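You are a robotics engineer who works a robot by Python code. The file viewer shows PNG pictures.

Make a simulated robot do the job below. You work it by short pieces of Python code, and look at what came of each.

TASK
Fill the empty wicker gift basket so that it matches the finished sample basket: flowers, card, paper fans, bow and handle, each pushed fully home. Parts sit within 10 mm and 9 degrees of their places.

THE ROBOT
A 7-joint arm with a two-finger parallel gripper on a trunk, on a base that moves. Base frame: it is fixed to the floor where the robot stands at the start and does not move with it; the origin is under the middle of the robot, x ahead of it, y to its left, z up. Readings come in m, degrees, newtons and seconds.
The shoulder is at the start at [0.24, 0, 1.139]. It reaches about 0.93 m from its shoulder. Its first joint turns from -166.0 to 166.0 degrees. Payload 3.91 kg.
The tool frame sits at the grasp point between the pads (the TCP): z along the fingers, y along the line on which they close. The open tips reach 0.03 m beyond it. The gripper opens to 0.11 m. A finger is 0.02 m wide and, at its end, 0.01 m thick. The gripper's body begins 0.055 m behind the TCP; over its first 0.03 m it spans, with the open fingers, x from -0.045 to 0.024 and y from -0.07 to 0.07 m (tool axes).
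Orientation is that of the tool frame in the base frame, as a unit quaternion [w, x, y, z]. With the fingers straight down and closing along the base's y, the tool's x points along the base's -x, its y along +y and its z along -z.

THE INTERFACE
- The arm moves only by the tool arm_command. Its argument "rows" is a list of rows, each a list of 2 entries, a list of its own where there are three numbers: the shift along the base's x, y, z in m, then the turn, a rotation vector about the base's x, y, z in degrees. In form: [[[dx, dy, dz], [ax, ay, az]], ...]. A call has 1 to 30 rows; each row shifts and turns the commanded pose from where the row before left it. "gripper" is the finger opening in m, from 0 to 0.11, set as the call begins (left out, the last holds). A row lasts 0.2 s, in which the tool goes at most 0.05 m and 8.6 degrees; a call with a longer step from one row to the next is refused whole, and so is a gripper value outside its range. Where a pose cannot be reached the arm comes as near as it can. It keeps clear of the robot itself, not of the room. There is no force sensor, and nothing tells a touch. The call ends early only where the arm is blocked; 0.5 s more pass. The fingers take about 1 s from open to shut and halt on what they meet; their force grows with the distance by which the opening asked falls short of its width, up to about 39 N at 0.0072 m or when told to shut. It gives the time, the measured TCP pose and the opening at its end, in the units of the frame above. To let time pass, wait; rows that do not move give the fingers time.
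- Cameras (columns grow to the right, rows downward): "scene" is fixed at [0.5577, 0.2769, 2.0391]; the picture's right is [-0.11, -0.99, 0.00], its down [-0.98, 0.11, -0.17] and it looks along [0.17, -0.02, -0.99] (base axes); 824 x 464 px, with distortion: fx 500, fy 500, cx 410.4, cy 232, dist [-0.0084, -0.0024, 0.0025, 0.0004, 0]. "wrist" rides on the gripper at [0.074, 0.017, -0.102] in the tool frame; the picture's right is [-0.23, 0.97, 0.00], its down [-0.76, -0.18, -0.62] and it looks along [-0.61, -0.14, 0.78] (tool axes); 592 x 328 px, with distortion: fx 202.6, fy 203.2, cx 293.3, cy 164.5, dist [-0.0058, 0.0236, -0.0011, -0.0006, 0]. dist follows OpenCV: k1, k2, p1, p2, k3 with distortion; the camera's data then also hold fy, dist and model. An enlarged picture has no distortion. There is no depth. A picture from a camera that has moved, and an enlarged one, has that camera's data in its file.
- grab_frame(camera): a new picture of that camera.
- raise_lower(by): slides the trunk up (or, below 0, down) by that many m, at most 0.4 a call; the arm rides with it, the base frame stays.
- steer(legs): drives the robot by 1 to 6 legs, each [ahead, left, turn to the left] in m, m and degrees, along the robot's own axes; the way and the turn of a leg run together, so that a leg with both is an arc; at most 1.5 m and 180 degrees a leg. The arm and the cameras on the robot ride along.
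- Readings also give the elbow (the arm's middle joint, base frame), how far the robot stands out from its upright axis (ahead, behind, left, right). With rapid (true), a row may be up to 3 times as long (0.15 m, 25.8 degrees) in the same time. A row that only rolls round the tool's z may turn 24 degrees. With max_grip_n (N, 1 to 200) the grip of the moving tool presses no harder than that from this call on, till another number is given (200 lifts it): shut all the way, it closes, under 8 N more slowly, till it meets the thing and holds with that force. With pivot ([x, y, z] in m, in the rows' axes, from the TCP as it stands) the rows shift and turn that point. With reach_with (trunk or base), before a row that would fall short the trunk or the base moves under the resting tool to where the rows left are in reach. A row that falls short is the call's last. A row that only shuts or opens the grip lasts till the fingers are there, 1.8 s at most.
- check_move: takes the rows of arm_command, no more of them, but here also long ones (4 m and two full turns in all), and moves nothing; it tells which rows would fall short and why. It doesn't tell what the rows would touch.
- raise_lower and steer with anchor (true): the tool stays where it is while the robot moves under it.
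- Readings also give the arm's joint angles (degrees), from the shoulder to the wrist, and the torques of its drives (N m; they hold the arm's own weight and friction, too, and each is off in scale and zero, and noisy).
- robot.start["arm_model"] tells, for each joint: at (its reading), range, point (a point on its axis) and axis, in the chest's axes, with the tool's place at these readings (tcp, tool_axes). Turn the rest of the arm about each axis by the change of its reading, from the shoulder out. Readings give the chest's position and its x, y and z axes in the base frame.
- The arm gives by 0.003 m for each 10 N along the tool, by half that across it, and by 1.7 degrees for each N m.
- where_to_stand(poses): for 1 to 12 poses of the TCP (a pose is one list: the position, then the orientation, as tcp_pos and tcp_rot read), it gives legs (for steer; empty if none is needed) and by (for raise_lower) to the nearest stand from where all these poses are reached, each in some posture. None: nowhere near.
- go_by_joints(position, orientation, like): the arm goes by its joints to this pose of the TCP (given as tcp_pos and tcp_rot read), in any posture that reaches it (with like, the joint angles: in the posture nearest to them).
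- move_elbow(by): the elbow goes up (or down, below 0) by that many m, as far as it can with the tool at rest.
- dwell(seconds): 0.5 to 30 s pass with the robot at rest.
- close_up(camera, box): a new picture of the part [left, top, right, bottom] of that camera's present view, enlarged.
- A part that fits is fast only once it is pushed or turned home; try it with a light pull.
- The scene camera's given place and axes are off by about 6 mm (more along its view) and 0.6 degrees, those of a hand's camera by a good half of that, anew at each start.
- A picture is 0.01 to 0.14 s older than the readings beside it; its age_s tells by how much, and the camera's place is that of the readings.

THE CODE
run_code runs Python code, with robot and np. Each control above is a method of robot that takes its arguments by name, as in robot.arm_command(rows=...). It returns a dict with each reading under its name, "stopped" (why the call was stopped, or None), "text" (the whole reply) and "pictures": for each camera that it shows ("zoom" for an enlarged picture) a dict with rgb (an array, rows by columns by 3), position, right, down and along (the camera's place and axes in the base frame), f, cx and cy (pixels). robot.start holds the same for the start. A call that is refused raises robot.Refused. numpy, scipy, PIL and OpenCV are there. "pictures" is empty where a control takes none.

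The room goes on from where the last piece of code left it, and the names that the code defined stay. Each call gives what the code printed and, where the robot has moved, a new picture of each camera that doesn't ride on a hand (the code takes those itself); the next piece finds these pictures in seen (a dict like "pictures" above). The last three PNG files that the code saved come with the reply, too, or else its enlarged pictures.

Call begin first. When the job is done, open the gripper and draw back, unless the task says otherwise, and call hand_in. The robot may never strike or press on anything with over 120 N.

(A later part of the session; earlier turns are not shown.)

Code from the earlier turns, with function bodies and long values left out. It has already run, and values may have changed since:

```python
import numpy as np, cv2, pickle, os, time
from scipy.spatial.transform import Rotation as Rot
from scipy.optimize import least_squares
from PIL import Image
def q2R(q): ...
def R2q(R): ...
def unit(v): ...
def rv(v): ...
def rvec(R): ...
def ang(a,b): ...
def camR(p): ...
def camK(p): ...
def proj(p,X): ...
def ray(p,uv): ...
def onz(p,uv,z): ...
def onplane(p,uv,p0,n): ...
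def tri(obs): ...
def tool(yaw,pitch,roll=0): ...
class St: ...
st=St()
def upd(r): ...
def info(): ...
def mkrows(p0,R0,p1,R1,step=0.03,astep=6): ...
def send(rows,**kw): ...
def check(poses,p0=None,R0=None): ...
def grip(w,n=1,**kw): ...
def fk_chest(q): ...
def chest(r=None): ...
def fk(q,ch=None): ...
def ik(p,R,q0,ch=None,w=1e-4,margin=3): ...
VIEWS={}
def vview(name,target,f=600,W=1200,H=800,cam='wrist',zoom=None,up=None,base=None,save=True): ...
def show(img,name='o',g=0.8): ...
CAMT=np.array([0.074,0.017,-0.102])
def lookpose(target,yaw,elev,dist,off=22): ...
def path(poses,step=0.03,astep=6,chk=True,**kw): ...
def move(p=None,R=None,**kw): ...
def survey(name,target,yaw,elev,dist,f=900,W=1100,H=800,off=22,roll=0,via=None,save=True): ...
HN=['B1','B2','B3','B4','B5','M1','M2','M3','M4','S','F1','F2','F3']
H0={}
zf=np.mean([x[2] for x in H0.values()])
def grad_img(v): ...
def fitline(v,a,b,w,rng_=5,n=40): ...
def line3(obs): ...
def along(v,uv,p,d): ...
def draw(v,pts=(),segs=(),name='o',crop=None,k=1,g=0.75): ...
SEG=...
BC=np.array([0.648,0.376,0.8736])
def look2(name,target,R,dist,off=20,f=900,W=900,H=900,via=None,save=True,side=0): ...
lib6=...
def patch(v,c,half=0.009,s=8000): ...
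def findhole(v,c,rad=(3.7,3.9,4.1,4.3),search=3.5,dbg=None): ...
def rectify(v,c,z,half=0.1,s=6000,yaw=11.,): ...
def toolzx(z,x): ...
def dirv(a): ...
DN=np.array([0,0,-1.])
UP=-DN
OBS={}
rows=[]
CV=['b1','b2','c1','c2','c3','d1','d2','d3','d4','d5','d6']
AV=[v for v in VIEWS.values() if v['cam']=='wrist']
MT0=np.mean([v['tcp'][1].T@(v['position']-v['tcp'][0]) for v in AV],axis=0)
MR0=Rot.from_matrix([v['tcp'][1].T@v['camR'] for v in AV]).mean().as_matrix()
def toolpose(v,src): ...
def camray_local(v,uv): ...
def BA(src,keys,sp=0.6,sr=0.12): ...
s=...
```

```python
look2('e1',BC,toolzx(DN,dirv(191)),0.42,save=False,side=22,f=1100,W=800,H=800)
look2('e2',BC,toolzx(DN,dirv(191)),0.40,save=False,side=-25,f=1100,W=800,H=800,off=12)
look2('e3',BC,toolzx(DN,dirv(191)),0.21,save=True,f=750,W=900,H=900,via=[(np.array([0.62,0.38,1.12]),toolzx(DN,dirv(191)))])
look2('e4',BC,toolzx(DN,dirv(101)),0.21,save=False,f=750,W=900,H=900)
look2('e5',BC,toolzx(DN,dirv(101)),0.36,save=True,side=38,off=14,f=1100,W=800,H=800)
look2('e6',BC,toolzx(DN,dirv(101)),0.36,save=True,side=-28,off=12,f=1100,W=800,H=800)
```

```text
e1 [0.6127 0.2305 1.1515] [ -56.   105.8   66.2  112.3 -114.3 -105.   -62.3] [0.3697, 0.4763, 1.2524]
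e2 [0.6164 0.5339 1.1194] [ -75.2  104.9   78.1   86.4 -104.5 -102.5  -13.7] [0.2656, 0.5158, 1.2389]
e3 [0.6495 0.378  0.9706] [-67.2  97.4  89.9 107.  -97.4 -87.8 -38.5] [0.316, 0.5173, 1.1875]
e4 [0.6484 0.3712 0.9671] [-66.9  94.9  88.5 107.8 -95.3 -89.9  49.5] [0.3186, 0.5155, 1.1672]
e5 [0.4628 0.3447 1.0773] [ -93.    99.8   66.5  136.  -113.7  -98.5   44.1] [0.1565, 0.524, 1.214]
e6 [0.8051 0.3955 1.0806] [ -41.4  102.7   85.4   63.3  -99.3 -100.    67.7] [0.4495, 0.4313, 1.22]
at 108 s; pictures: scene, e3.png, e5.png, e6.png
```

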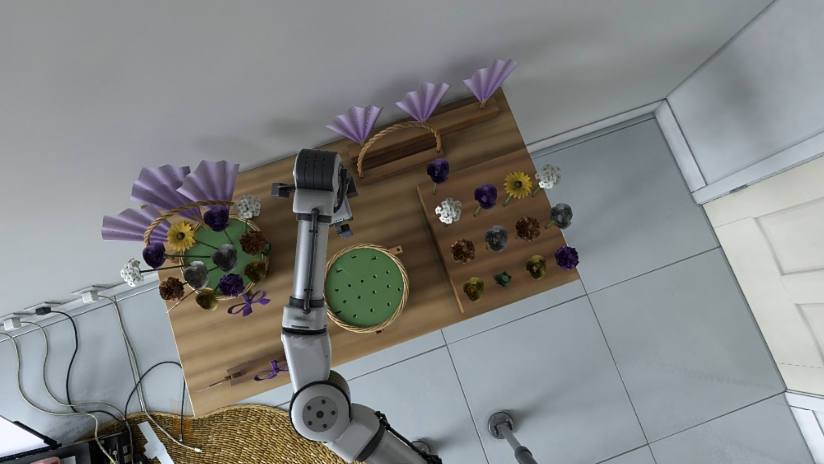

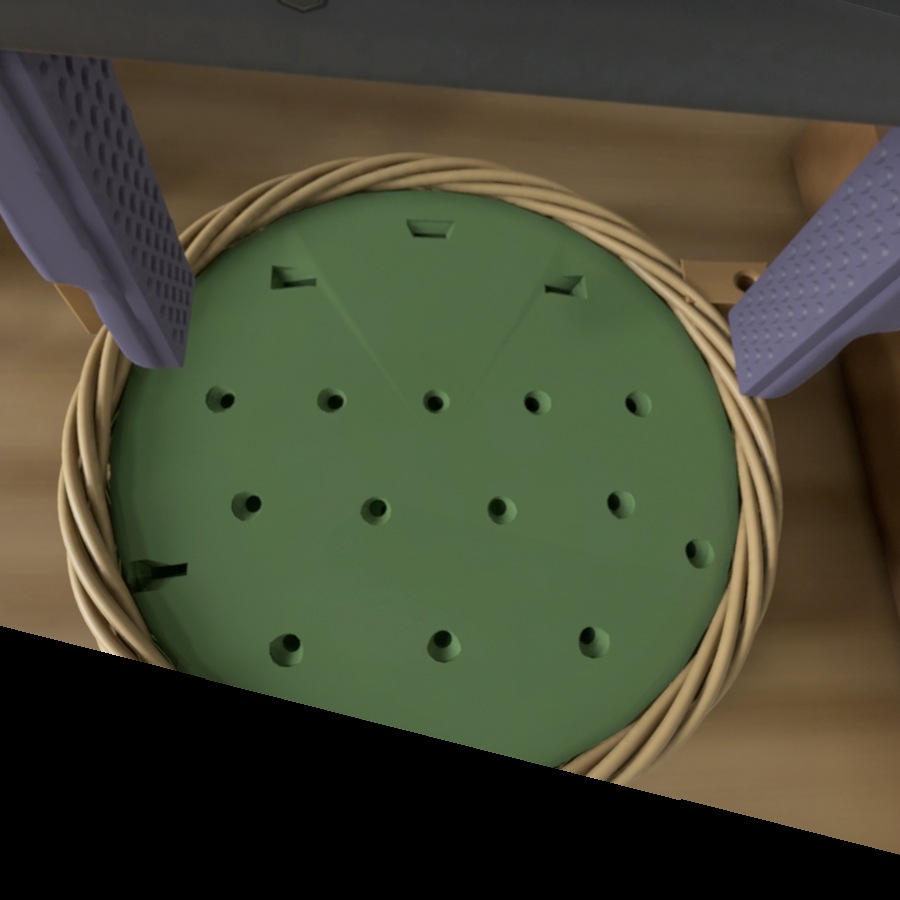

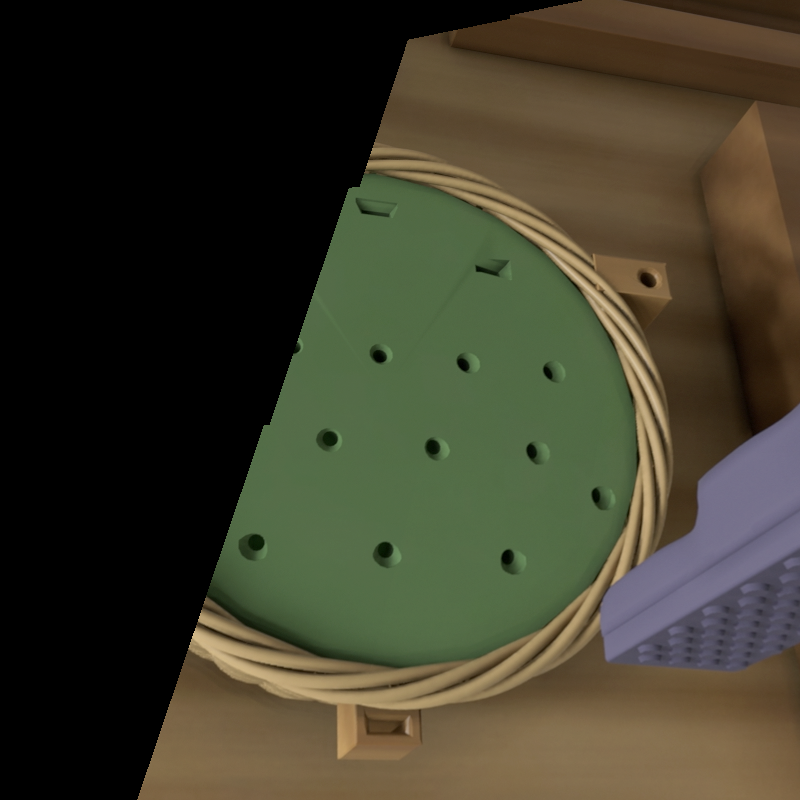

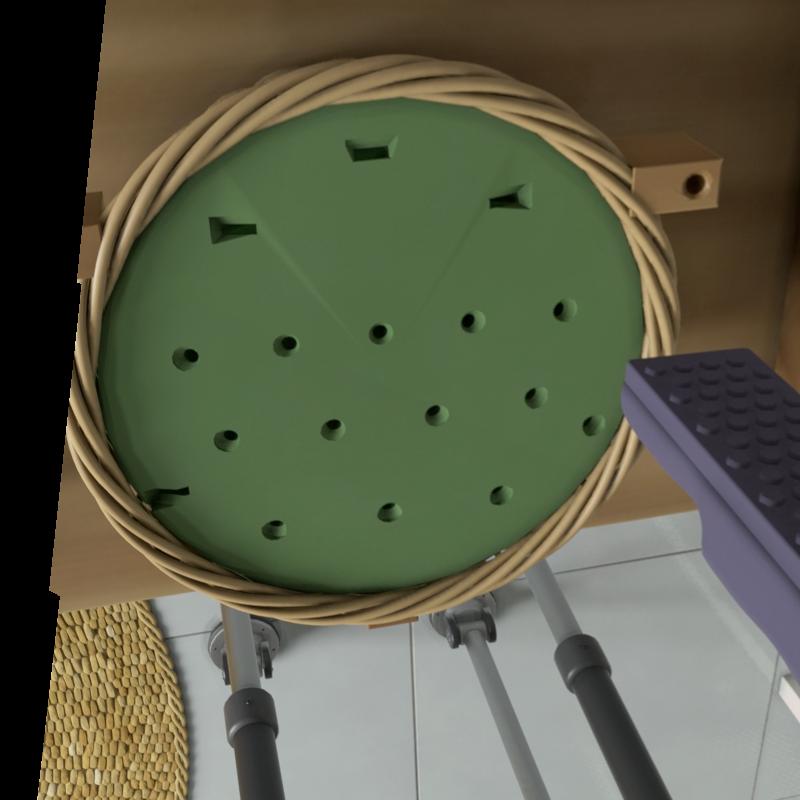

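```python
CAL=dict(MT=MT0+s.x[:3]/1000,MR=MR0@rv(s.x[3:6]))
H1={n:np.r_[s.x[7+2*i:9+2*i],s.x[6]]/1000 for i,n in enumerate(HN)}
def cor(v,pose=None):
    """view with calibrated camera pose"""
    p,R=pose or toolpose(v,'avg')
    Rv=R@CAL['MR']@v['camR'].T@camR(v)
    w=dict(v);w.update(position=p+R@CAL['MT'],right=Rv[:,0],down=Rv[:,1],along=Rv[:,2],tool=(p,R));return w
CV=['b1','b2','c1','c2','c3','d1','d2','d3','d4','d5','d6','e1','e2','e3','e4','e5','e6']
for k in CV:
    v=cor(VIEWS[k])
    OBS[k]={n:findhole(v,H1[n],search=2.5) for n in HN}
    print(k,np.median([onz(v,OBS[k][n][0],H1[n][2])-H1[n] for n in HN],axis=0)*1000,np.round([OBS[k][n][1] for n in HN],2))
src_=BA.__code__
def BA(src,keys,sp=0.42,sr=0.06):
    LR={k:np.array([camray_local(VIEWS[k],OBS[k][n][0]) for n in HN]) for k in keys}
    Wt={k:np.array([1. if OBS[k][n][1]>0.55 else 0.0 for n in HN]) for k in keys}
    TP={k:toolpose(VIEWS[k],src) for k in keys}
    def f(x):
        MT=MT0+x[:3]/1000;MR=MR0@rv(x[3:6]);Hh=np.c_[x[7:33].reshape(13,2)/1000,np.full(13,x[6]/1000)];r=[x[:3]/4,x[3:6]/0.5]
        for i,k in enumerate(keys):
            e=x[33+6*i:39+6*i];p,R=TP[k];p=p+e[:3]/1000;R=rv(e[3:])@R
            C=p+R@MT;D=LR[k]@(R@MR).T
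            Q=C+D*((Hh[0,2]-C[2])/D[:,2:])
            r+=[((Q-Hh)[:,:2]*Wt[k][:,None]).ravel()*1000/0.08,e[:3]/sp,e[3:]/sr]
        return np.concatenate(r)
    x0=np.r_[np.zeros(6),zf*1000,np.array([H0[n][:2] for n in HN]).ravel()*1000,np.zeros(6*len(keys))]
    s=least_squares(f,x0,loss='soft_l1',f_scale=2)
    C=np.linalg.inv(s.jac.T@s.jac)
    print(src,'cost',s.cost,'mount',s.x[:6],'sd',np.sqrt(np.diag(C))[:9],'z',s.x[6]);E=s.x[33:].reshape(-1,6);print(' pose rms',np.sqrt((E**2).mean(0)))
    return s
s=BA('avg',CV)
CAL=dict(MT=MT0+s.x[:3]/1000,MR=MR0@rv(s.x[3:6]))
H1={n:np.r_[s.x[7+2*i:9+2*i],s.x[6]]/1000 for i,n in enumerate(HN)}
PE={k:s.x[33+6*i:39+6*i] for i,k in enumerate(CV)}
print(CAL)
yb=np.degrees(np.arctan2(*(-(sum(H1[a]-H1[b] for a,b in [('B1','B5'),('B2','B4'),('M1','M4'),('M2','M3'),('F1','F3')])[:2])*[1,-1])))
print(yb)
for n in HN: print(n,H1[n],(rv([0,0,-yb])@(H1[n]-H1['B3'])*1000).round(2))
```

```text
b1 [-0.046   0.5641  0.    ] [0.71 0.7  0.76 0.75 0.75 0.71 0.73 0.76 0.73 0.59 0.69 0.73 0.66]
b2 [ 0.4891 -0.346   0.    ] [0.64 0.72 0.77 0.75 0.73 0.71 0.74 0.75 0.7  0.64 0.7  0.74 0.66]
c1 [-1.0788 -0.0187  0.    ] [0.67 0.71 0.76 0.74 0.73 0.72 0.73 0.73 0.73 0.63 0.69 0.74 0.68]
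c2 [0.1721 0.0971 0.    ] [0.63 0.7  0.72 0.7  0.69 0.71 0.72 0.71 0.63 0.6  0.68 0.7  0.65]
c3 [0.271 0.121 0.   ] [0.66 0.7  0.73 0.71 0.69 0.66 0.72 0.7  0.65 0.56 0.68 0.7  0.62]
d1 [0.4925 0.4379 0.    ] [0.67 0.69 0.74 0.74 0.71 0.72 0.77 0.72 0.66 0.53 0.7  0.74 0.65]
d2 [0.4414 0.121  0.    ] [0.72 0.74 0.78 0.74 0.69 0.75 0.75 0.75 0.69 0.56 0.76 0.72 0.67]
d3 [ 0.3902 -0.3698  0.    ] [0.67 0.75 0.74 0.73 0.68 0.67 0.74 0.73 0.66 0.52 0.73 0.67 0.65]
d4 [-0.6629 -0.2914  0.    ] [0.71 0.7  0.74 0.73 0.71 0.74 0.73 0.74 0.71 0.64 0.72 0.77 0.72]
d5 [0.0767 0.5879 0.    ] [0.66 0.71 0.76 0.75 0.73 0.7  0.72 0.75 0.73 0.64 0.7  0.75 0.72]
d6 [ 0.0221 -0.4175  0.    ] [0.68 0.69 0.77 0.76 0.75 0.73 0.71 0.74 0.74 0.67 0.72 0.76 0.71]
e1 [ 0.1925 -0.7856  0.    ] [0.68 0.73 0.76 0.77 0.71 0.71 0.75 0.77 0.68 0.62 0.71 0.71 0.7 ]
e2 [-0.1652  1.1776  0.    ] [0.68 0.69 0.75 0.74 0.76 0.7  0.75 0.72 0.68 0.59 0.73 0.74 0.69]
e3 [0.2233 0.4891 0.    ] [0.72 0.71 0.76 0.75 0.75 0.72 0.76 0.79 0.72 0.65 0.78 0.74 0.73]
e4 [-0.7379 -0.5845  0.    ] [0.53 0.75 0.75 0.73 0.75 0.78 0.78 0.71 0.66 0.59 0.78 0.77 0.66]
e5 [-1.6719 -0.9457  0.    ] [0.   0.31 0.78 0.74 0.75 0.   0.77 0.79 0.71 0.65 0.76 0.8  0.7 ]
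e6 [ 2.4489 -0.2336  0.    ] [0.37 0.36 0.33 0.35 0.39 0.21 0.26 0.27 0.38 0.37 0.22 0.29 0.4 ]
avg cost 79.70509867061759 mount [-0.4606  1.1948 -2.9967 -0.4391 -0.2177 -0.0881] sd [0.254  0.1896 0.5201 0.0341 0.0365 0.0567 0.4024 0.1843 0.156 ] z 869.7735828749297
 pose rms [0.3784 0.2332 0.2999 0.0321 0.026  0.0492]
{'MT': array([ 0.0732,  0.0182, -0.1039]), 'MR': array([[-0.228 , -0.7575, -0.6118],
       [ 0.9736, -0.1753, -0.1459],
       [ 0.0033, -0.6289,  0.7775]])}
13.01341937248901
B1 [0.652  0.4433 0.8698] [-0.07 62.85  0.  ]
B2 [0.6593 0.4122 0.8698] [-0.02 30.94  0.  ]
B3 [0.6663 0.382  0.8698] [0. 0. 0.]
B4 [0.6732 0.3519 0.8698] [ -0.02 -30.95   0.  ]
B5 [0.6804 0.3209 0.8698] [ -0.   -62.76   0.  ]
M1 [0.6229 0.4271 0.8698] [-32.12  53.65   0.  ]
M2 [0.6293 0.3919 0.8698] [-33.75  17.96   0.  ]
M3 [0.6374 0.357  0.8698] [-33.76 -17.92   0.  ]
M4 [0.647  0.3227 0.8698] [-32.12 -53.5    0.  ]
S [0.6375 0.298  0.8698] [-46.97 -75.38   0.  ]
F1 [0.5877 0.4062 0.8698] [-71.15  41.28   0.  ]
F2 [0.5968 0.366  0.8698] [-71.26   0.01   0.  ]
F3 [0.6062 0.3258 0.8698] [-71.19 -41.27   0.  ]
at 108 s; pictures: none, as the robot has not moved
```

```python
for k in ('e5','e6','e4'):
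    v=cor(VIEWS[k]);OBS[k]={n:findhole(v,H1[n],search=3.5) for n in HN};print(k,np.round([OBS[k][n][1] for n in HN],2))
s=BA('avg',CV)
CAL=dict(MT=MT0+s.x[:3]/1000,MR=MR0@rv(s.x[3:6]))
H1={n:np.r_[s.x[7+2*i:9+2*i],s.x[6]]/1000 for i,n in enumerate(HN)}
PE={k:s.x[33+6*i:39+6*i] for i,k in enumerate(CV)}
zf=s.x[6]/1000
pickle.dump(dict(CAL=CAL,H1=H1,MT0=MT0,MR0=MR0),open('cal.pk','wb'))
Rl=tool(80,48,180)
pl=np.array([0.69,0.46,0.975])
print(check([(np.array([0.68,0.40,1.08]),toolzx(DN,dirv(170))),(np.array([0.68,0.40,1.08]),toolzx(DN,dirv(260))),(np.array([0.68,0.42,1.02]),Rl),(pl,Rl)]))
print(ik(pl,Rl,np.array([-66.1,108.,83.8,107.6,-108.9,-90.4,-131.6])))
```

```text
e5 [0.   0.32 0.79 0.75 0.74 0.   0.78 0.79 0.7  0.63 0.74 0.78 0.69]
e6 [0.71 0.71 0.77 0.77 0.73 0.74 0.75 0.79 0.72 0.57 0.73 0.69 0.66]
e4 [0.52 0.74 0.75 0.73 0.73 0.78 0.78 0.72 0.64 0.53 0.76 0.75 0.61]
avg cost 91.18596193863404 mount [-0.324   1.2588 -3.2433 -0.445  -0.237  -0.0918] sd [0.2475 0.1861 0.5109 0.0327 0.0356 0.0536 0.391  0.1772 0.1522] z 869.7111962857132
 pose rms [0.425  0.2803 0.3416 0.0336 0.0347 0.0519]
every row is in reach
(array([ -57.049 ,  112.0836,  108.6218,  108.5916,  -68.3857,  -86.4545, -122.0586]), np.float64(6.34553113938261e-07), np.float64(0.001451849282294515), array([[0.2136, 0.1735, 1.2373],
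       [0.2136, 0.1735, 1.1373],
       [0.2497, 0.2668, 1.178 ],
       [0.3667, 0.4764, 1.2623],
       [0.4772, 0.4458, 1.2254],
       [0.6662, 0.3249, 1.1273],
       [0.6743, 0.371 , 1.0753]]))
at 108 s; pictures: scene
```

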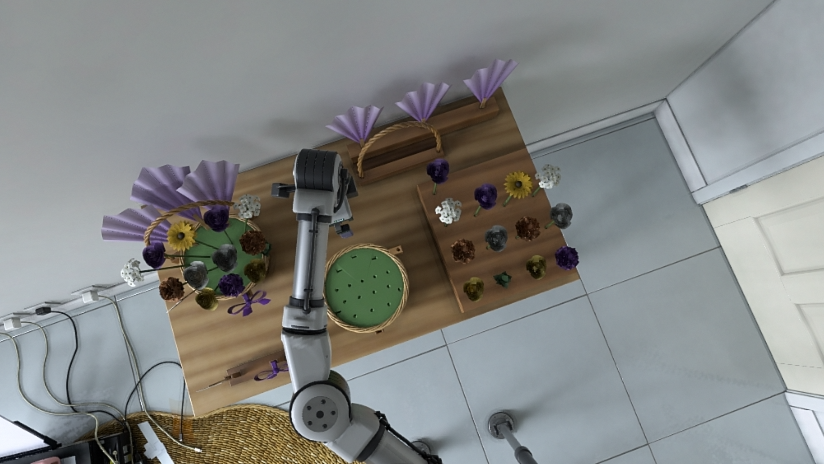

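```python
Rl=tool(85,42,180);pl=np.array([0.67,0.45,0.955])
path([(np.array([0.68,0.40,1.08]),toolzx(DN,dirv(170))),(np.array([0.68,0.40,1.08]),toolzx(DN,dirv(260))),(np.array([0.67,0.42,1.02]),Rl),(pl,Rl)]);upd(robot.dwell(seconds=0.5));info()
v=vview('s5',[0.73,0.68,0.91],f=1100,W=1300,H=700,up=UP)
Rl=tool(45,42,180);pl=np.array([0.56,0.50,0.96])
path([(np.array([0.62,0.46,0.99]),tool(65,42,180)),(pl,Rl)]);upd(robot.dwell(seconds=0.5));info()
v=vview('s6',[0.73,0.69,0.91],f=1100,W=1300,H=700,up=UP)
```

```text
t 117.4 tcp [0.6702 0.4509 0.9558] z [ 0.065   0.7387 -0.6709] x [-0.0593 -0.6682 -0.7416] gap 0.1101 
 q [ -55.6  108.   110.   111.6  -62.3  -95.4 -130.5] elbow [0.3762, 0.4777, 1.2381] base [-0.0242, 0.1239, 11.8] chest z 1.137
t 119.9 tcp [0.5591 0.5    0.9592] z [ 0.5257  0.527  -0.6678] x [-0.4748 -0.4696 -0.7444] gap 0.1101 
 q [-95.4 108.5 106.5 137.3 -37.  -60.9 -97.9] elbow [0.1418, 0.5118, 1.2453] base [-0.0242, 0.1239, 11.8] chest z 1.1395
at 120 s; pictures: scene, s5.png, s6.png
```

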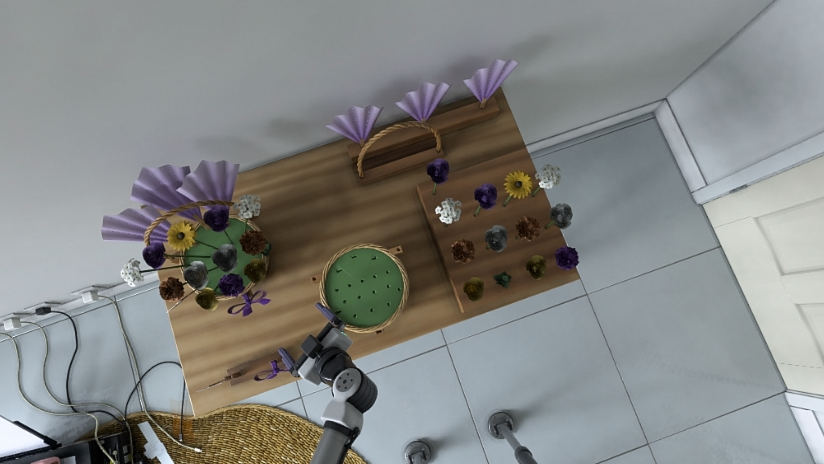

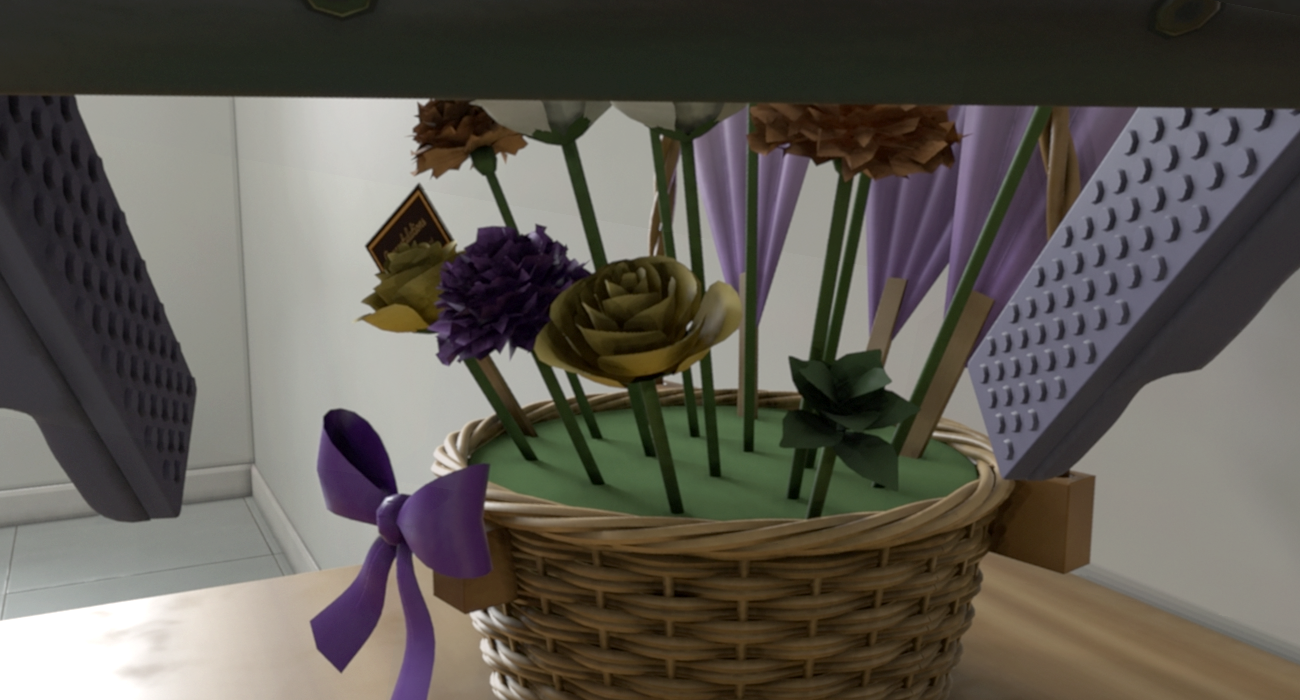

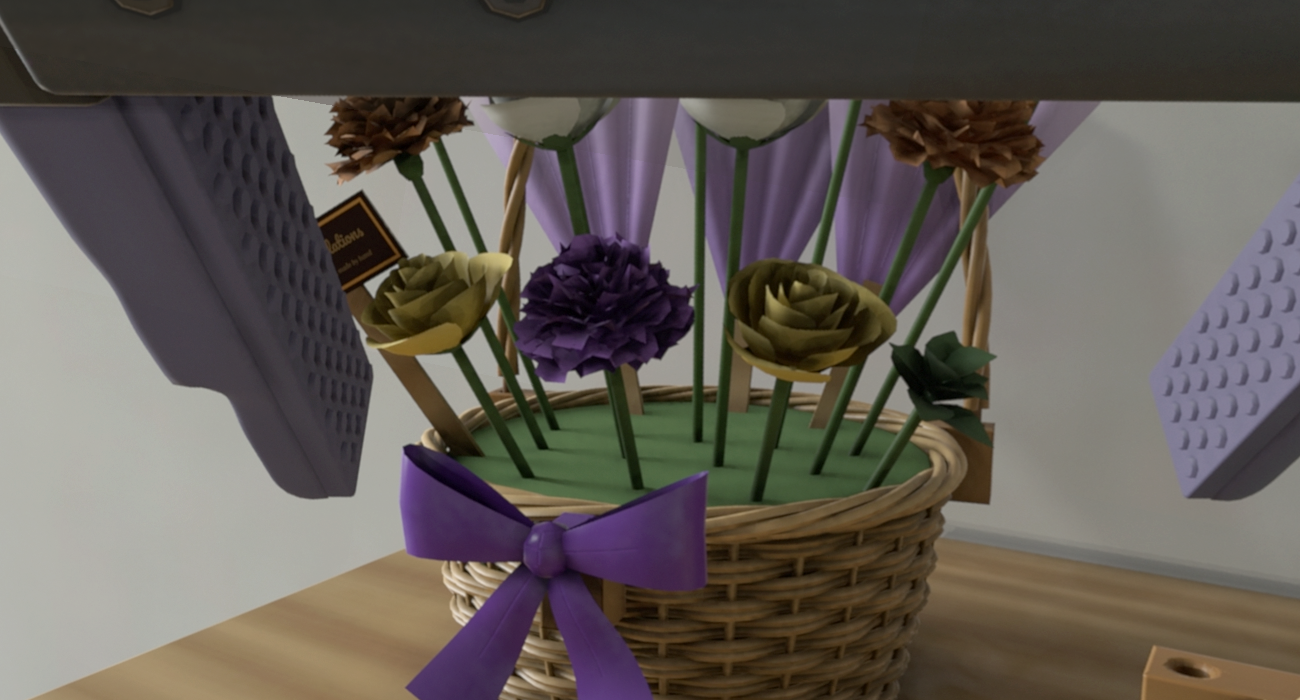

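```python
SEG['s5']={'F1':[(470,360),(530,457)],'F2':[(545,368),(597,481)],'F3':[(647,386),(677,510)],'S':[(830,452),(814,513)],'M1':[(492,176),(595,435)],'M2':[(570,146),(647,452)],'M3':[(687,142),(714,473)],'M4':[(844,182),(794,495)],'B2':[(656,132),(694,433)],'B3':[(752,155),(748,448)],'B4':[(863,182),(828,355)],'B5':[(1041,112),(902,436)]}
SEG['s6']={'F1':[(458,352),(527,474)],'F2':[(614,374),(637,485)],'F3':[(783,385),(757,497)],'S':[(915,420),(872,486)],'M1':[(417,183),(541,445)],'B1':[(440,145),(553,427)],'M3':[(741,152),(718,463)],'M4':[(931,186),(817,471)],'B5':[(988,190),(856,452)],'B3':[(700,130),(698,438)],'B4':[(854,103),(819,260)]}
HB={n:rv([0,0,-yb])@(H1[n]-H1['B3']) for n in HN}
PAIR={'B1':('B1',1),'B5':('B1',-1),'B2':('B2',1),'B4':('B2',-1),'B3':('B3',1),'M1':('M1',1),'M4':('M1',-1),'M2':('M2',1),'M3':('M2',-1),'F1':('F1',1),'F3':('F1',-1),'F2':('F2',1),'S':('S',1)}
PK=['B1','B2','B3','M1','M2','F1','F2','S']
SK=list(SEG)
def smodel(x):
    Rs=rv([0,0,x[2]]);o=np.array([x[0]/1000,x[1]/1000,zf]);out={}
    for n in HN:
        k,sg=PAIR[n];i=PK.index(k);t=np.array([x[4+2*i],sg*x[5+2*i],0.])
        out[n]=(o+Rs@(HB[n]-x[3]/1000*t),Rs@unit(t+UP),HB[n]-x[3]/1000*t,unit(t+UP))
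    return out
def pert(v,e):
    p,R=toolpose(v,'avg');return cor(v,(p+e[:3]/1000,rv(e[3:])@R))
def sfit(x0,L2):
    LR={k:{n:[camray_local(VIEWS[k],uv) for uv in ab] for n,ab in L2[k].items()} for k in SK};TP={k:toolpose(VIEWS[k],'avg') for k in SK}
    def f(x):
        M=smodel(x);r=[(x[3]-1)/1.0]
        for i,k in enumerate(SK):
            e=x[20+6*i:26+6*i];p,R=TP[k];p=p+e[:3]/1000;R=rv(e[3:])@R;C=p+R@CAL['MT'];Rc=R@CAL['MR']
            r+=list(e[:3]/0.42)+list(e[3:]/0.06)
            for n,ab in LR[k].items():
                for d in ab: r.append((M[n][0]-C)@unit(np.cross(Rc@d,M[n][1]))*1000/0.15)
        return np.array(r)
    s=least_squares(f,x0,loss='cauchy',f_scale=1.5,x_scale=np.r_[1,1,1,1,np.full(16,.01),np.tile([1,1,1,.1,.1,.1],len(SK))]);return s
x0=np.r_[776.6,704.7,25,1,0,.44,0,.21,0,0,-.22,.39,-.24,.125,-.52,.28,-.55,0,-.3,-.6,np.zeros(6*len(SK))]
L2={k:{n:fitline(VIEWS[k],a,b,9 if k<'s5' else 12.5,3)[:2] for n,(a,b) in SEG[k].items()} for k in SK}
s2=least_squares(lambda x:x,[0.]) ; sf=sfit(x0,L2)
for it in range(2):
    M=smodel(sf.x);L2={}
    for i,k in enumerate(SK):
        v=pert(VIEWS[k],sf.x[20+6*i:26+6*i]);L2[k]={}
        for n,(a,b) in SEG[k].items():
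            P=[M[n][0]+M[n][1]*along(v,uv,*M[n][:2]) for uv in (a,b)]
            w=0.0041*v['f']/(((P[0]+P[1])/2-v['position'])@v['along'])
            L2[k][n]=fitline(v,proj(v,P[0]),proj(v,P[1]),w,2)[:2]
    sf=sfit(sf.x,L2);print(sf.cost,np.median(abs(sf.fun)),sf.x[:4])
M=smodel(sf.x);sd=np.sqrt(np.diag(np.linalg.inv(sf.jac.T@sf.jac)))
for n in HN:
    d=M[n][3];i=PK.index(PAIR[n][0])
    print(n,(M[n][2]*1000).round(1),d,'atan',np.degrees(np.arctan(d[:2]/d[2])).round(1),'asin',np.degrees(np.arcsin(d[:2])).round(1),'tilt',round(ang(d,UP),1),np.degrees(sd[4+2*i:6+2*i]).round(2))
SV={k:pert(VIEWS[k],sf.x[20+6*i:26+6*i]) for i,k in enumerate(SK)}
for k in ('s5','s6','s4'): draw(SV[k],segs=[(M[n][0],M[n][0]+M[n][1]*0.1) for n in HN],name='o'+k)
```

```text
52.45074075276901 0.46485640855590404 [775.6284 706.811   25.0184   2.718 ]
53.947505941519026 0.5415462725563701 [775.7143 706.8769  25.0022   2.6208]
B1 [-0.1 61.8  0. ] [0.0002 0.4027 0.9153] atan [ 0.  23.7] asin [ 0.  23.7] tilt 23.7 [0.1  0.06]
B2 [-0.  30.4  0. ] [-0.0012  0.2078  0.9782] atan [-0.1 12. ] asin [-0.1 12. ] tilt 12.0 [0.08 0.03]
B3 [0. 0. 0.] [-0.0036 -0.0005  1.    ] atan [-0.2 -0. ] asin [-0.2 -0. ] tilt 0.2 [0.1  0.04]
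B4 [ -0.  -30.4   0. ] [-0.0012 -0.2078  0.9782] atan [ -0.1 -12. ] asin [ -0.1 -12. ] tilt 12.0 [0.08 0.03]
B5 [ -0.  -61.7   0. ] [ 0.0002 -0.4027  0.9153] atan [  0.  -23.7] asin [  0.  -23.7] tilt 23.7 [0.1  0.06]
M1 [-31.5  52.7   0. ] [-0.207   0.3424  0.9165] atan [-12.7  20.5] asin [-11.9  20. ] tilt 23.6 [0.09 0.07]
M2 [-33.2  17.6   0. ] [-0.2272  0.1192  0.9665] atan [-13.2   7. ] asin [-13.1   6.8] tilt 14.9 [0.09 0.05]
M3 [-33.2 -17.6   0. ] [-0.2272 -0.1192  0.9665] atan [-13.2  -7. ] asin [-13.1  -6.8] tilt 14.9 [0.09 0.05]
M4 [-31.6 -52.6   0. ] [-0.207  -0.3424  0.9165] atan [-12.7 -20.5] asin [-11.9 -20. ] tilt 23.6 [0.09 0.07]
S [-46.1 -74.    0. ] [-0.2805 -0.4553  0.845 ] atan [-18.4 -28.3] asin [-16.3 -27.1] tilt 32.3 [0.94 0.53]
F1 [-69.9  40.5   0. ] [-0.4358  0.2552  0.8631] atan [-26.8  16.5] asin [-25.8  14.8] tilt 30.3 [0.23 0.19]
F2 [-70.   0.   0.] [-0.4532 -0.0069  0.8914] atan [-27.   -0.4] asin [-27.   -0.4] tilt 27.0 [0.45 0.38]
F3 [-69.9 -40.5   0. ] [-0.4358 -0.2552  0.8631] atan [-26.8 -16.5] asin [-25.8 -14.8] tilt 30.3 [0.23 0.19]
at 120 s; pictures: os5.png, os6.png, os4.png
```

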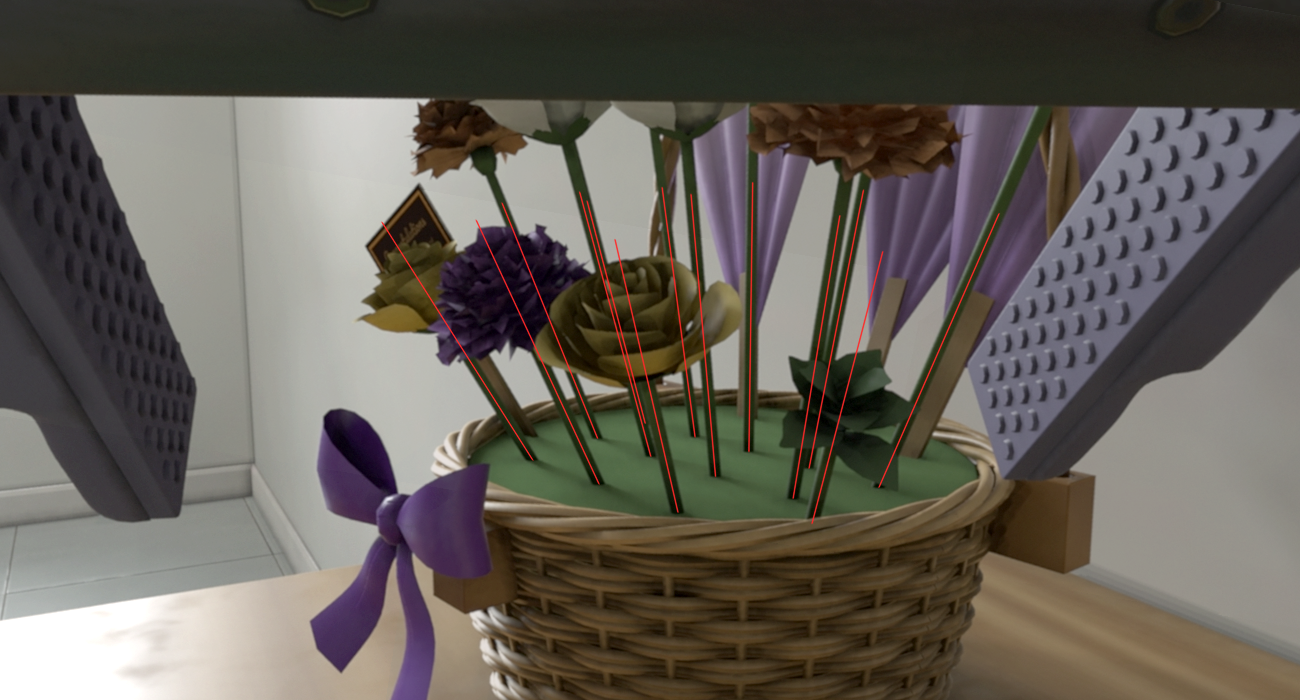

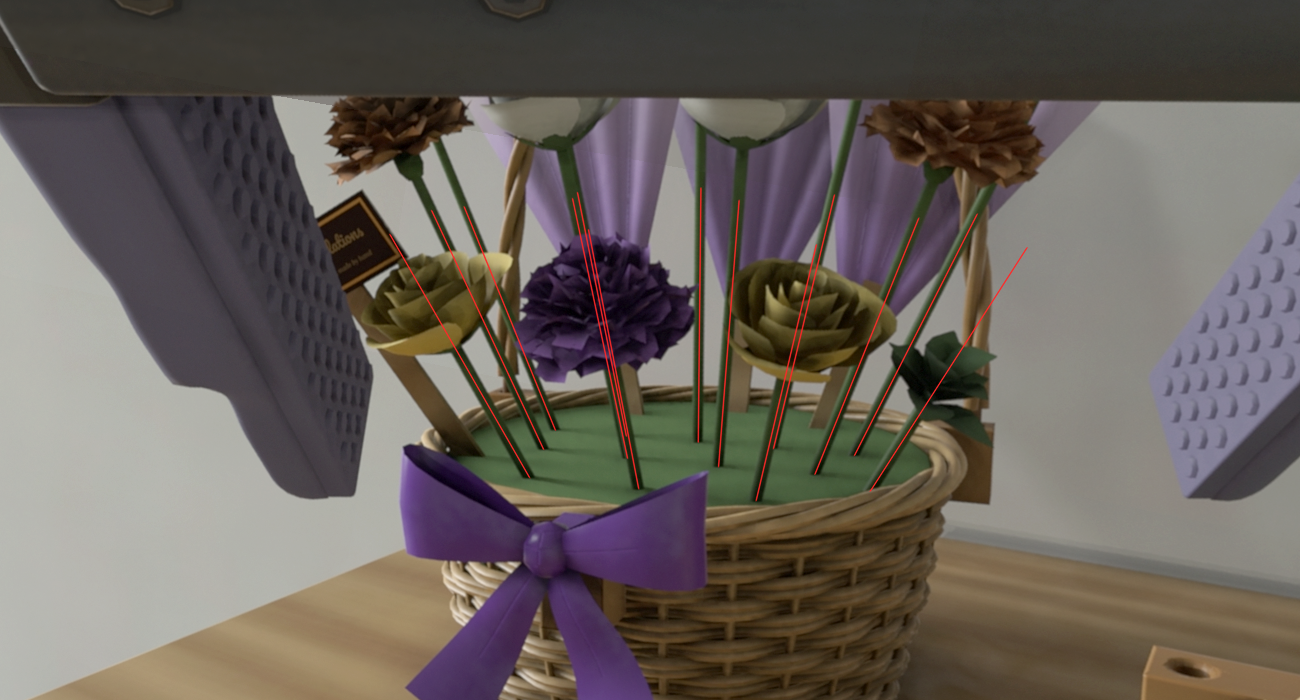

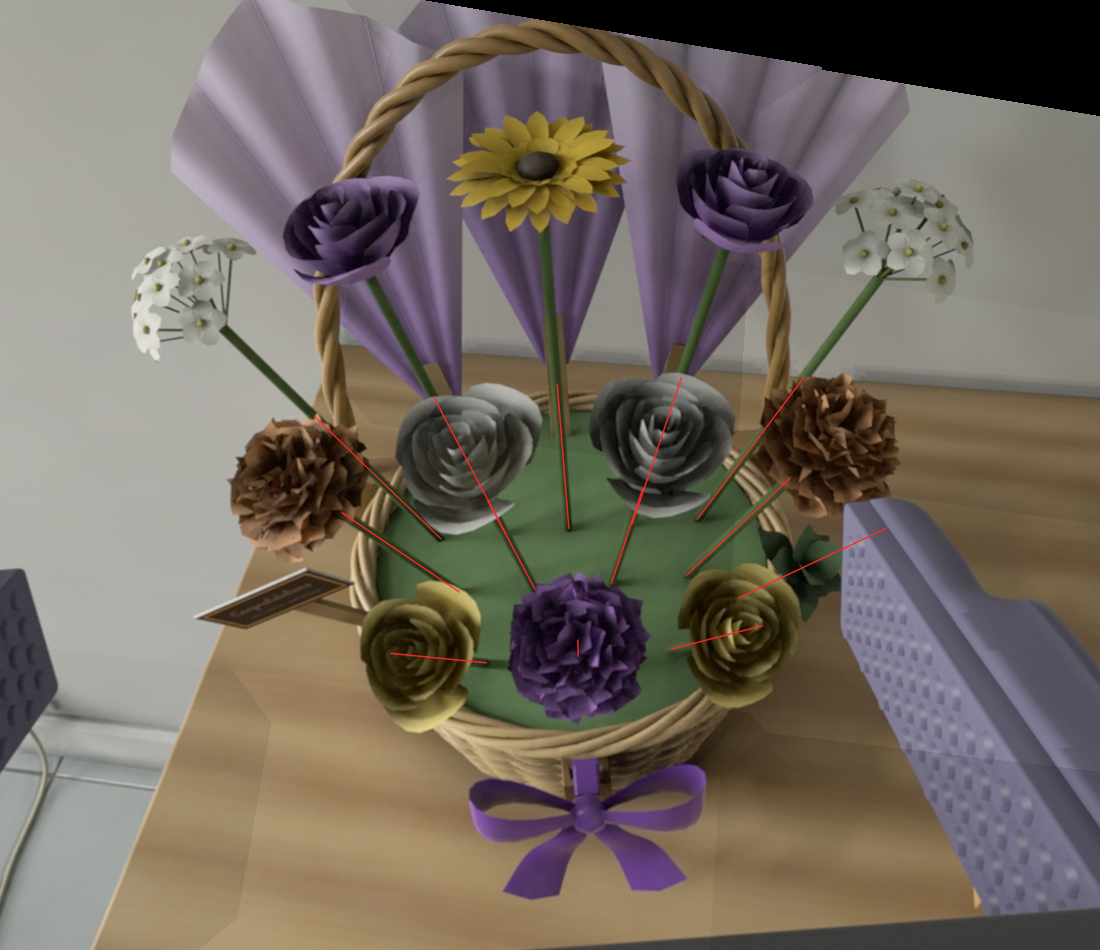

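```python
RB=rv([0,0,yb]);OB=H1['B3'].copy()
AX={}
for n in HN:
    h=M[n][2].copy();d=unit(h+[0,0,0.141]);AX[n]=(OB+RB@h,RB@d)
SAX={n:(np.array([sf.x[0]/1000,sf.x[1]/1000,zf])+rv([0,0,sf.x[2]])@M[n][2],rv([0,0,sf.x[2]])@unit(M[n][2]+[0,0,0.141])) for n in HN}
r1=cor(VIEWS['r1']);r2=cor(VIEWS['r2'])
RK={'olive1':((433,725),(593,766),(426,664),(603,711)),'succ':((636,702),(737,682),(637,680),(744,645)),'olive2':((823,679),(848,616),(834,617),(868,555)),
'brown1':(None,(479,623),(426,395),(494,450)),'grey1':((614,555),(619,564),(616,368),(650,388)),'brown2':((769,542),(730,517),(788,380),(767,364)),'grey2':(None,(823,479),(954,350),(869,327)),
'white1':((457,464),(391,512),(424,212),(391,240)),'purp1':((598,455),(526,471),(597,180),(555,197)),'sun':((730,446),(634,436),(749,140),(680,152)),'white2':((856,437),(727,408),(890,202),(772,200)),'purp2':((466,386),(321,424),(446,195),(315,142))}
RH={}
for n,(a,b,c,d) in RK.items():
    if a: X,res=tri([(r1,a),(r2,b)]);RH[n]=X;print(n,X,res.round(2))
zr=np.median([x[2] for x in RH.values()]);print(zr)
for n,(a,b,c,d) in RK.items():
    if a is None: RH[n]=onz(r2,b,zr)
    X=RH[n];o=[]
    for v,top in ((r1,c),(r2,d)):
        bot=proj(v,X+[0,0,0.005])
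        if n=='grey2' and v is r1: bot=(934,448)
        if n=='brown1' and v is r1: bot=(444,546)
        w=0.0041*v['f']/((X+[0,0,0.04]-v['position'])@v['along'])
        o.append((v,)+fitline(v,top,bot,w,3)[:2])
    p,dd,res=line3(o);p=p+dd*(zr-p[2])/dd[2]
    print(n,p,'lean',np.degrees(dd[:2]).round(2),'table frame',(rv([0,0,-11])@p*1000).round(1))
```

```text
olive1 [0.6142 0.1325 0.8358] [0.21 0.21]
succ [0.6311 0.0584 0.8354] [0.12 0.12]
olive2 [ 0.6489 -0.0161  0.8347] [0.28 0.28]
grey1 [0.7145 0.0773 0.8357] [0.35 0.35]
brown2 [0.7326 0.003  0.8346] [0.03 0.03]
white1 [0.7798 0.1703 0.8362] [0.37 0.37]
purp1 [0.7964 0.0963 0.8361] [0.33 0.33]
sun [0.8153 0.0227 0.8351] [0.03 0.03]
white2 [ 0.8317 -0.0518  0.8355] [0.21 0.21]
purp2 [0.8647 0.1888 0.8351] [0.67 0.67]
0.8354611963894414
olive1 [0.616  0.1322 0.8355] lean [ 1.17 -0.2 ] table frame [629.9  12.2 835.5]
succ [0.6324 0.0582 0.8355] lean [1.63 0.42] table frame [631.9 -63.5 835.5]
olive2 [ 0.6497 -0.0161  0.8355] lean [ 0.62 -0.03] table frame [ 634.7 -139.8  835.5]
brown1 [0.6984 0.151  0.8355] lean [ 0.58 -0.52] table frame [714.4  15.  835.5]
grey1 [0.7148 0.0774 0.8355] lean [ 0.66 -0.45] table frame [716.5 -60.4 835.5]
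brown2 [0.7318 0.0033 0.8355] lean [ 0.89 -0.48] table frame [ 719.  -136.4  835.5]
grey2 [ 0.7499 -0.0713  0.8355] lean [ 0.66 -0.37] table frame [ 722.5 -213.1  835.5]
white1 [0.7824 0.1711 0.8355] lean [-0.01  0.65] table frame [800.7  18.6 835.5]
purp1 [0.7988 0.0955 0.8355] lean [ 0.39 -0.19] table frame [802.4 -58.7 835.5]
sun [0.8142 0.0232 0.8355] lean [0.65 0.55] table frame [ 803.7 -132.6  835.5]
white2 [ 0.8328 -0.0515  0.8355] lean [0.24 0.64] table frame [ 807.7 -209.4  835.5]
purp2 [0.8688 0.1884 0.8355] lean [-2.08 -0.07] table frame [888.8  19.2 835.5]
at 120 s; pictures: none, as the robot has not moved
```

```python
for n,v,uv,l in [('olive1',r1,(423,568),'top'),('olive1',r2,(622,618),'top'),('succ',r1,(640,630),'c'),('succ',r2,(755,618),'c'),('olive2',r1,(853,532),'top'),('brown1',r1,(418,305),'top'),('grey1',r1,(617,285),'top'),('grey2',r1,(968,273),'top'),('brown2',r1,(797,285),'top'),('purp1',r1,(595,103),'top'),('purp1',r1,(597,179),'junc'),('purp2',r2,(312,65),'top'),('sun',r1,(752,97),'top'),('sun',r1,(749,138),'calyx bottom'),('white1',r1,(423,206),'junc'),('white1',r1,(412,127),'top'),('white2',r1,(891,198),'junc')]:
    print(n,l,round(along(v,uv,RH[n],UP)*1000,1))
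for n,k,uv,l in [('B3','s1',(550,269),'top'),('B3','s1',(550,305),'calyx bottom'),('B3','s2',(552,292),'calyx bottom'),('B2','s1',(426,358),'junc'),('B2','s1',(412,295),'top'),('B4','s1',(669,338),'junc'),('B4','s1',(685,277),'top'),('B1','s1',(308,405),'junc'),('B1','s2',(336,387),'junc'),('B5','s1',(769,368),'junc'),('B5','s2',(833,370),'junc'),('M2','s6',(564,150),'junc'),('M3','s6',(742,150),'junc'),('M2','s1',(510,432),'top'),('M3','s1',(655,420),'top'),('M1','s6',(416,180),'calyx bottom'),('M4','s6',(932,183),'calyx bottom'),('F1','s6',(407,262),'top'),('F3','s6',(803,280),'top'),('F3','s5',(630,275),'top'),('S','s5',(847,385),'c'),('S','s6',(950,368),'c'),('F2','s6',(598,255),'top')]:
    print(n,k,l,round(along(SV[k],uv,*SAX[n])*1000,1))
# purple carnation's rack hole from the grid
RH['pcarn']=RH['olive2']+(RH['olive2']-RH['olive1'])/2; print(RH['pcarn'], along(r2,(980,450),RH['pcarn'],UP))
```

```text
olive1 top 75.7
olive1 top 76.4
succ c 38.5
succ c 37.9
olive2 top 76.5
brown1 top 132.6
grey1 top 137.9
grey2 top 138.4
brown2 top 136.0
purp1 top 189.1
purp1 junc 155.1
purp2 top 188.6
sun top 192.7
sun calyx bottom 174.2
white1 junc 143.1
white1 top 178.2
white2 junc 144.0
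B3 s1 top 207.4
B3 s1 calyx bottom 188.8
B3 s2 calyx bottom 187.6
B2 s1 junc 169.3
B2 s1 top 202.5
B4 s1 junc 170.0
B4 s1 top 203.4
B1 s1 junc 159.3
B1 s2 junc 158.1
B5 s1 junc 158.2
B5 s2 junc 156.9
M2 s6 junc 116.5
M3 s6 junc 116.5
M2 s1 top 154.2
M3 s1 top 152.7
M1 s6 calyx bottom 111.9
M4 s6 calyx bottom 111.6
F1 s6 top 89.4
F3 s6 top 87.4
F3 s5 top 87.9
S s5 c 55.8
S s6 c 54.5
F2 s6 top 90.5
[ 0.6663 -0.0903  0.8341] 0.07465601587463312
at 120 s; pictures: none, as the robot has not moved
```

```python
path([(np.array([0.56,0.47,1.08]),tool(45,42,180)),(np.array([0.60,0.40,1.2]),tool(-10,30,150)),(np.array([0.66,0.22,1.25]),tool(-40,0,90))]);upd(robot.dwell(seconds=0.5));info()
def outline(name,axes):
    b=robot.grab_frame(camera='scene')['pictures']['scene']
    c=st.p-st.R[:,2]*0.09
    v=vview(name,c,f=2000,W=1000,H=1000,cam='scene',up=st.R[:,2],save=False,base=b)
    a=st.R[:,axes];g=(np.arange(1100)-550)/4000;gz=(0.05-np.arange(1100)/4000)
    P=st.p+g[None,:,None]*a+gz[:,None,None]*st.R[:,2]
    uv=proj(v,P.reshape(-1,3)).reshape(1100,1100,2).astype('f4');im=cv2.remap(v['rgb'],uv[...,0],uv[...,1],cv2.INTER_CUBIC)
    im=(255*(im/255.)**.7).astype('u1')
    for i in range(-120,121,20):
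        cv2.line(im,(550+i*4,0),(550+i*4,1100),(255,0,0) if i==0 else (0,160,255),1);cv2.putText(im,str(i),(552+i*4,15),0,.45,(255,255,0))
    for i in range(40,-221,-20):
        cv2.line(im,(0,200-i*4),(1100,200-i*4),(255,0,0) if i==0 else (0,160,255),1);cv2.putText(im,str(i),(2,198-i*4),0,.45,(255,255,0))
    Image.fromarray(im).save(name+'.png')
outline('gx',0)
move(R=tool(-40,0,180),gripper=0.065);upd(robot.dwell(seconds=0.5));info()
outline('gy',1)
```

```text
t 125.6 tcp [0.6601 0.2202 1.2509] z [ 0.7613 -0.6484  0.0045] x [-0.6484 -0.7613  0.0037] gap 0.1101 
 q [ -80.9   81.    66.1  131.6 -102.9  -23.6  -87. ] elbow [0.2277, 0.531, 1.0995] base [-0.0242, 0.1239, 11.8] chest z 1.1426
t 129.6 tcp [0.6603 0.2211 1.2501] z [ 0.7678 -0.6407  0.0053] x [ 0.0053 -0.0019 -1.    ] gap 0.0647 
 q [-76.9  73.1  61.1 131.8 -95.1 -32.2  -0.9] elbow [0.2511, 0.5189, 1.0518] base [-0.0242, 0.1239, 11.8] chest z 1.1409
at 130 s; pictures: scene, gx.png, gy.png
```

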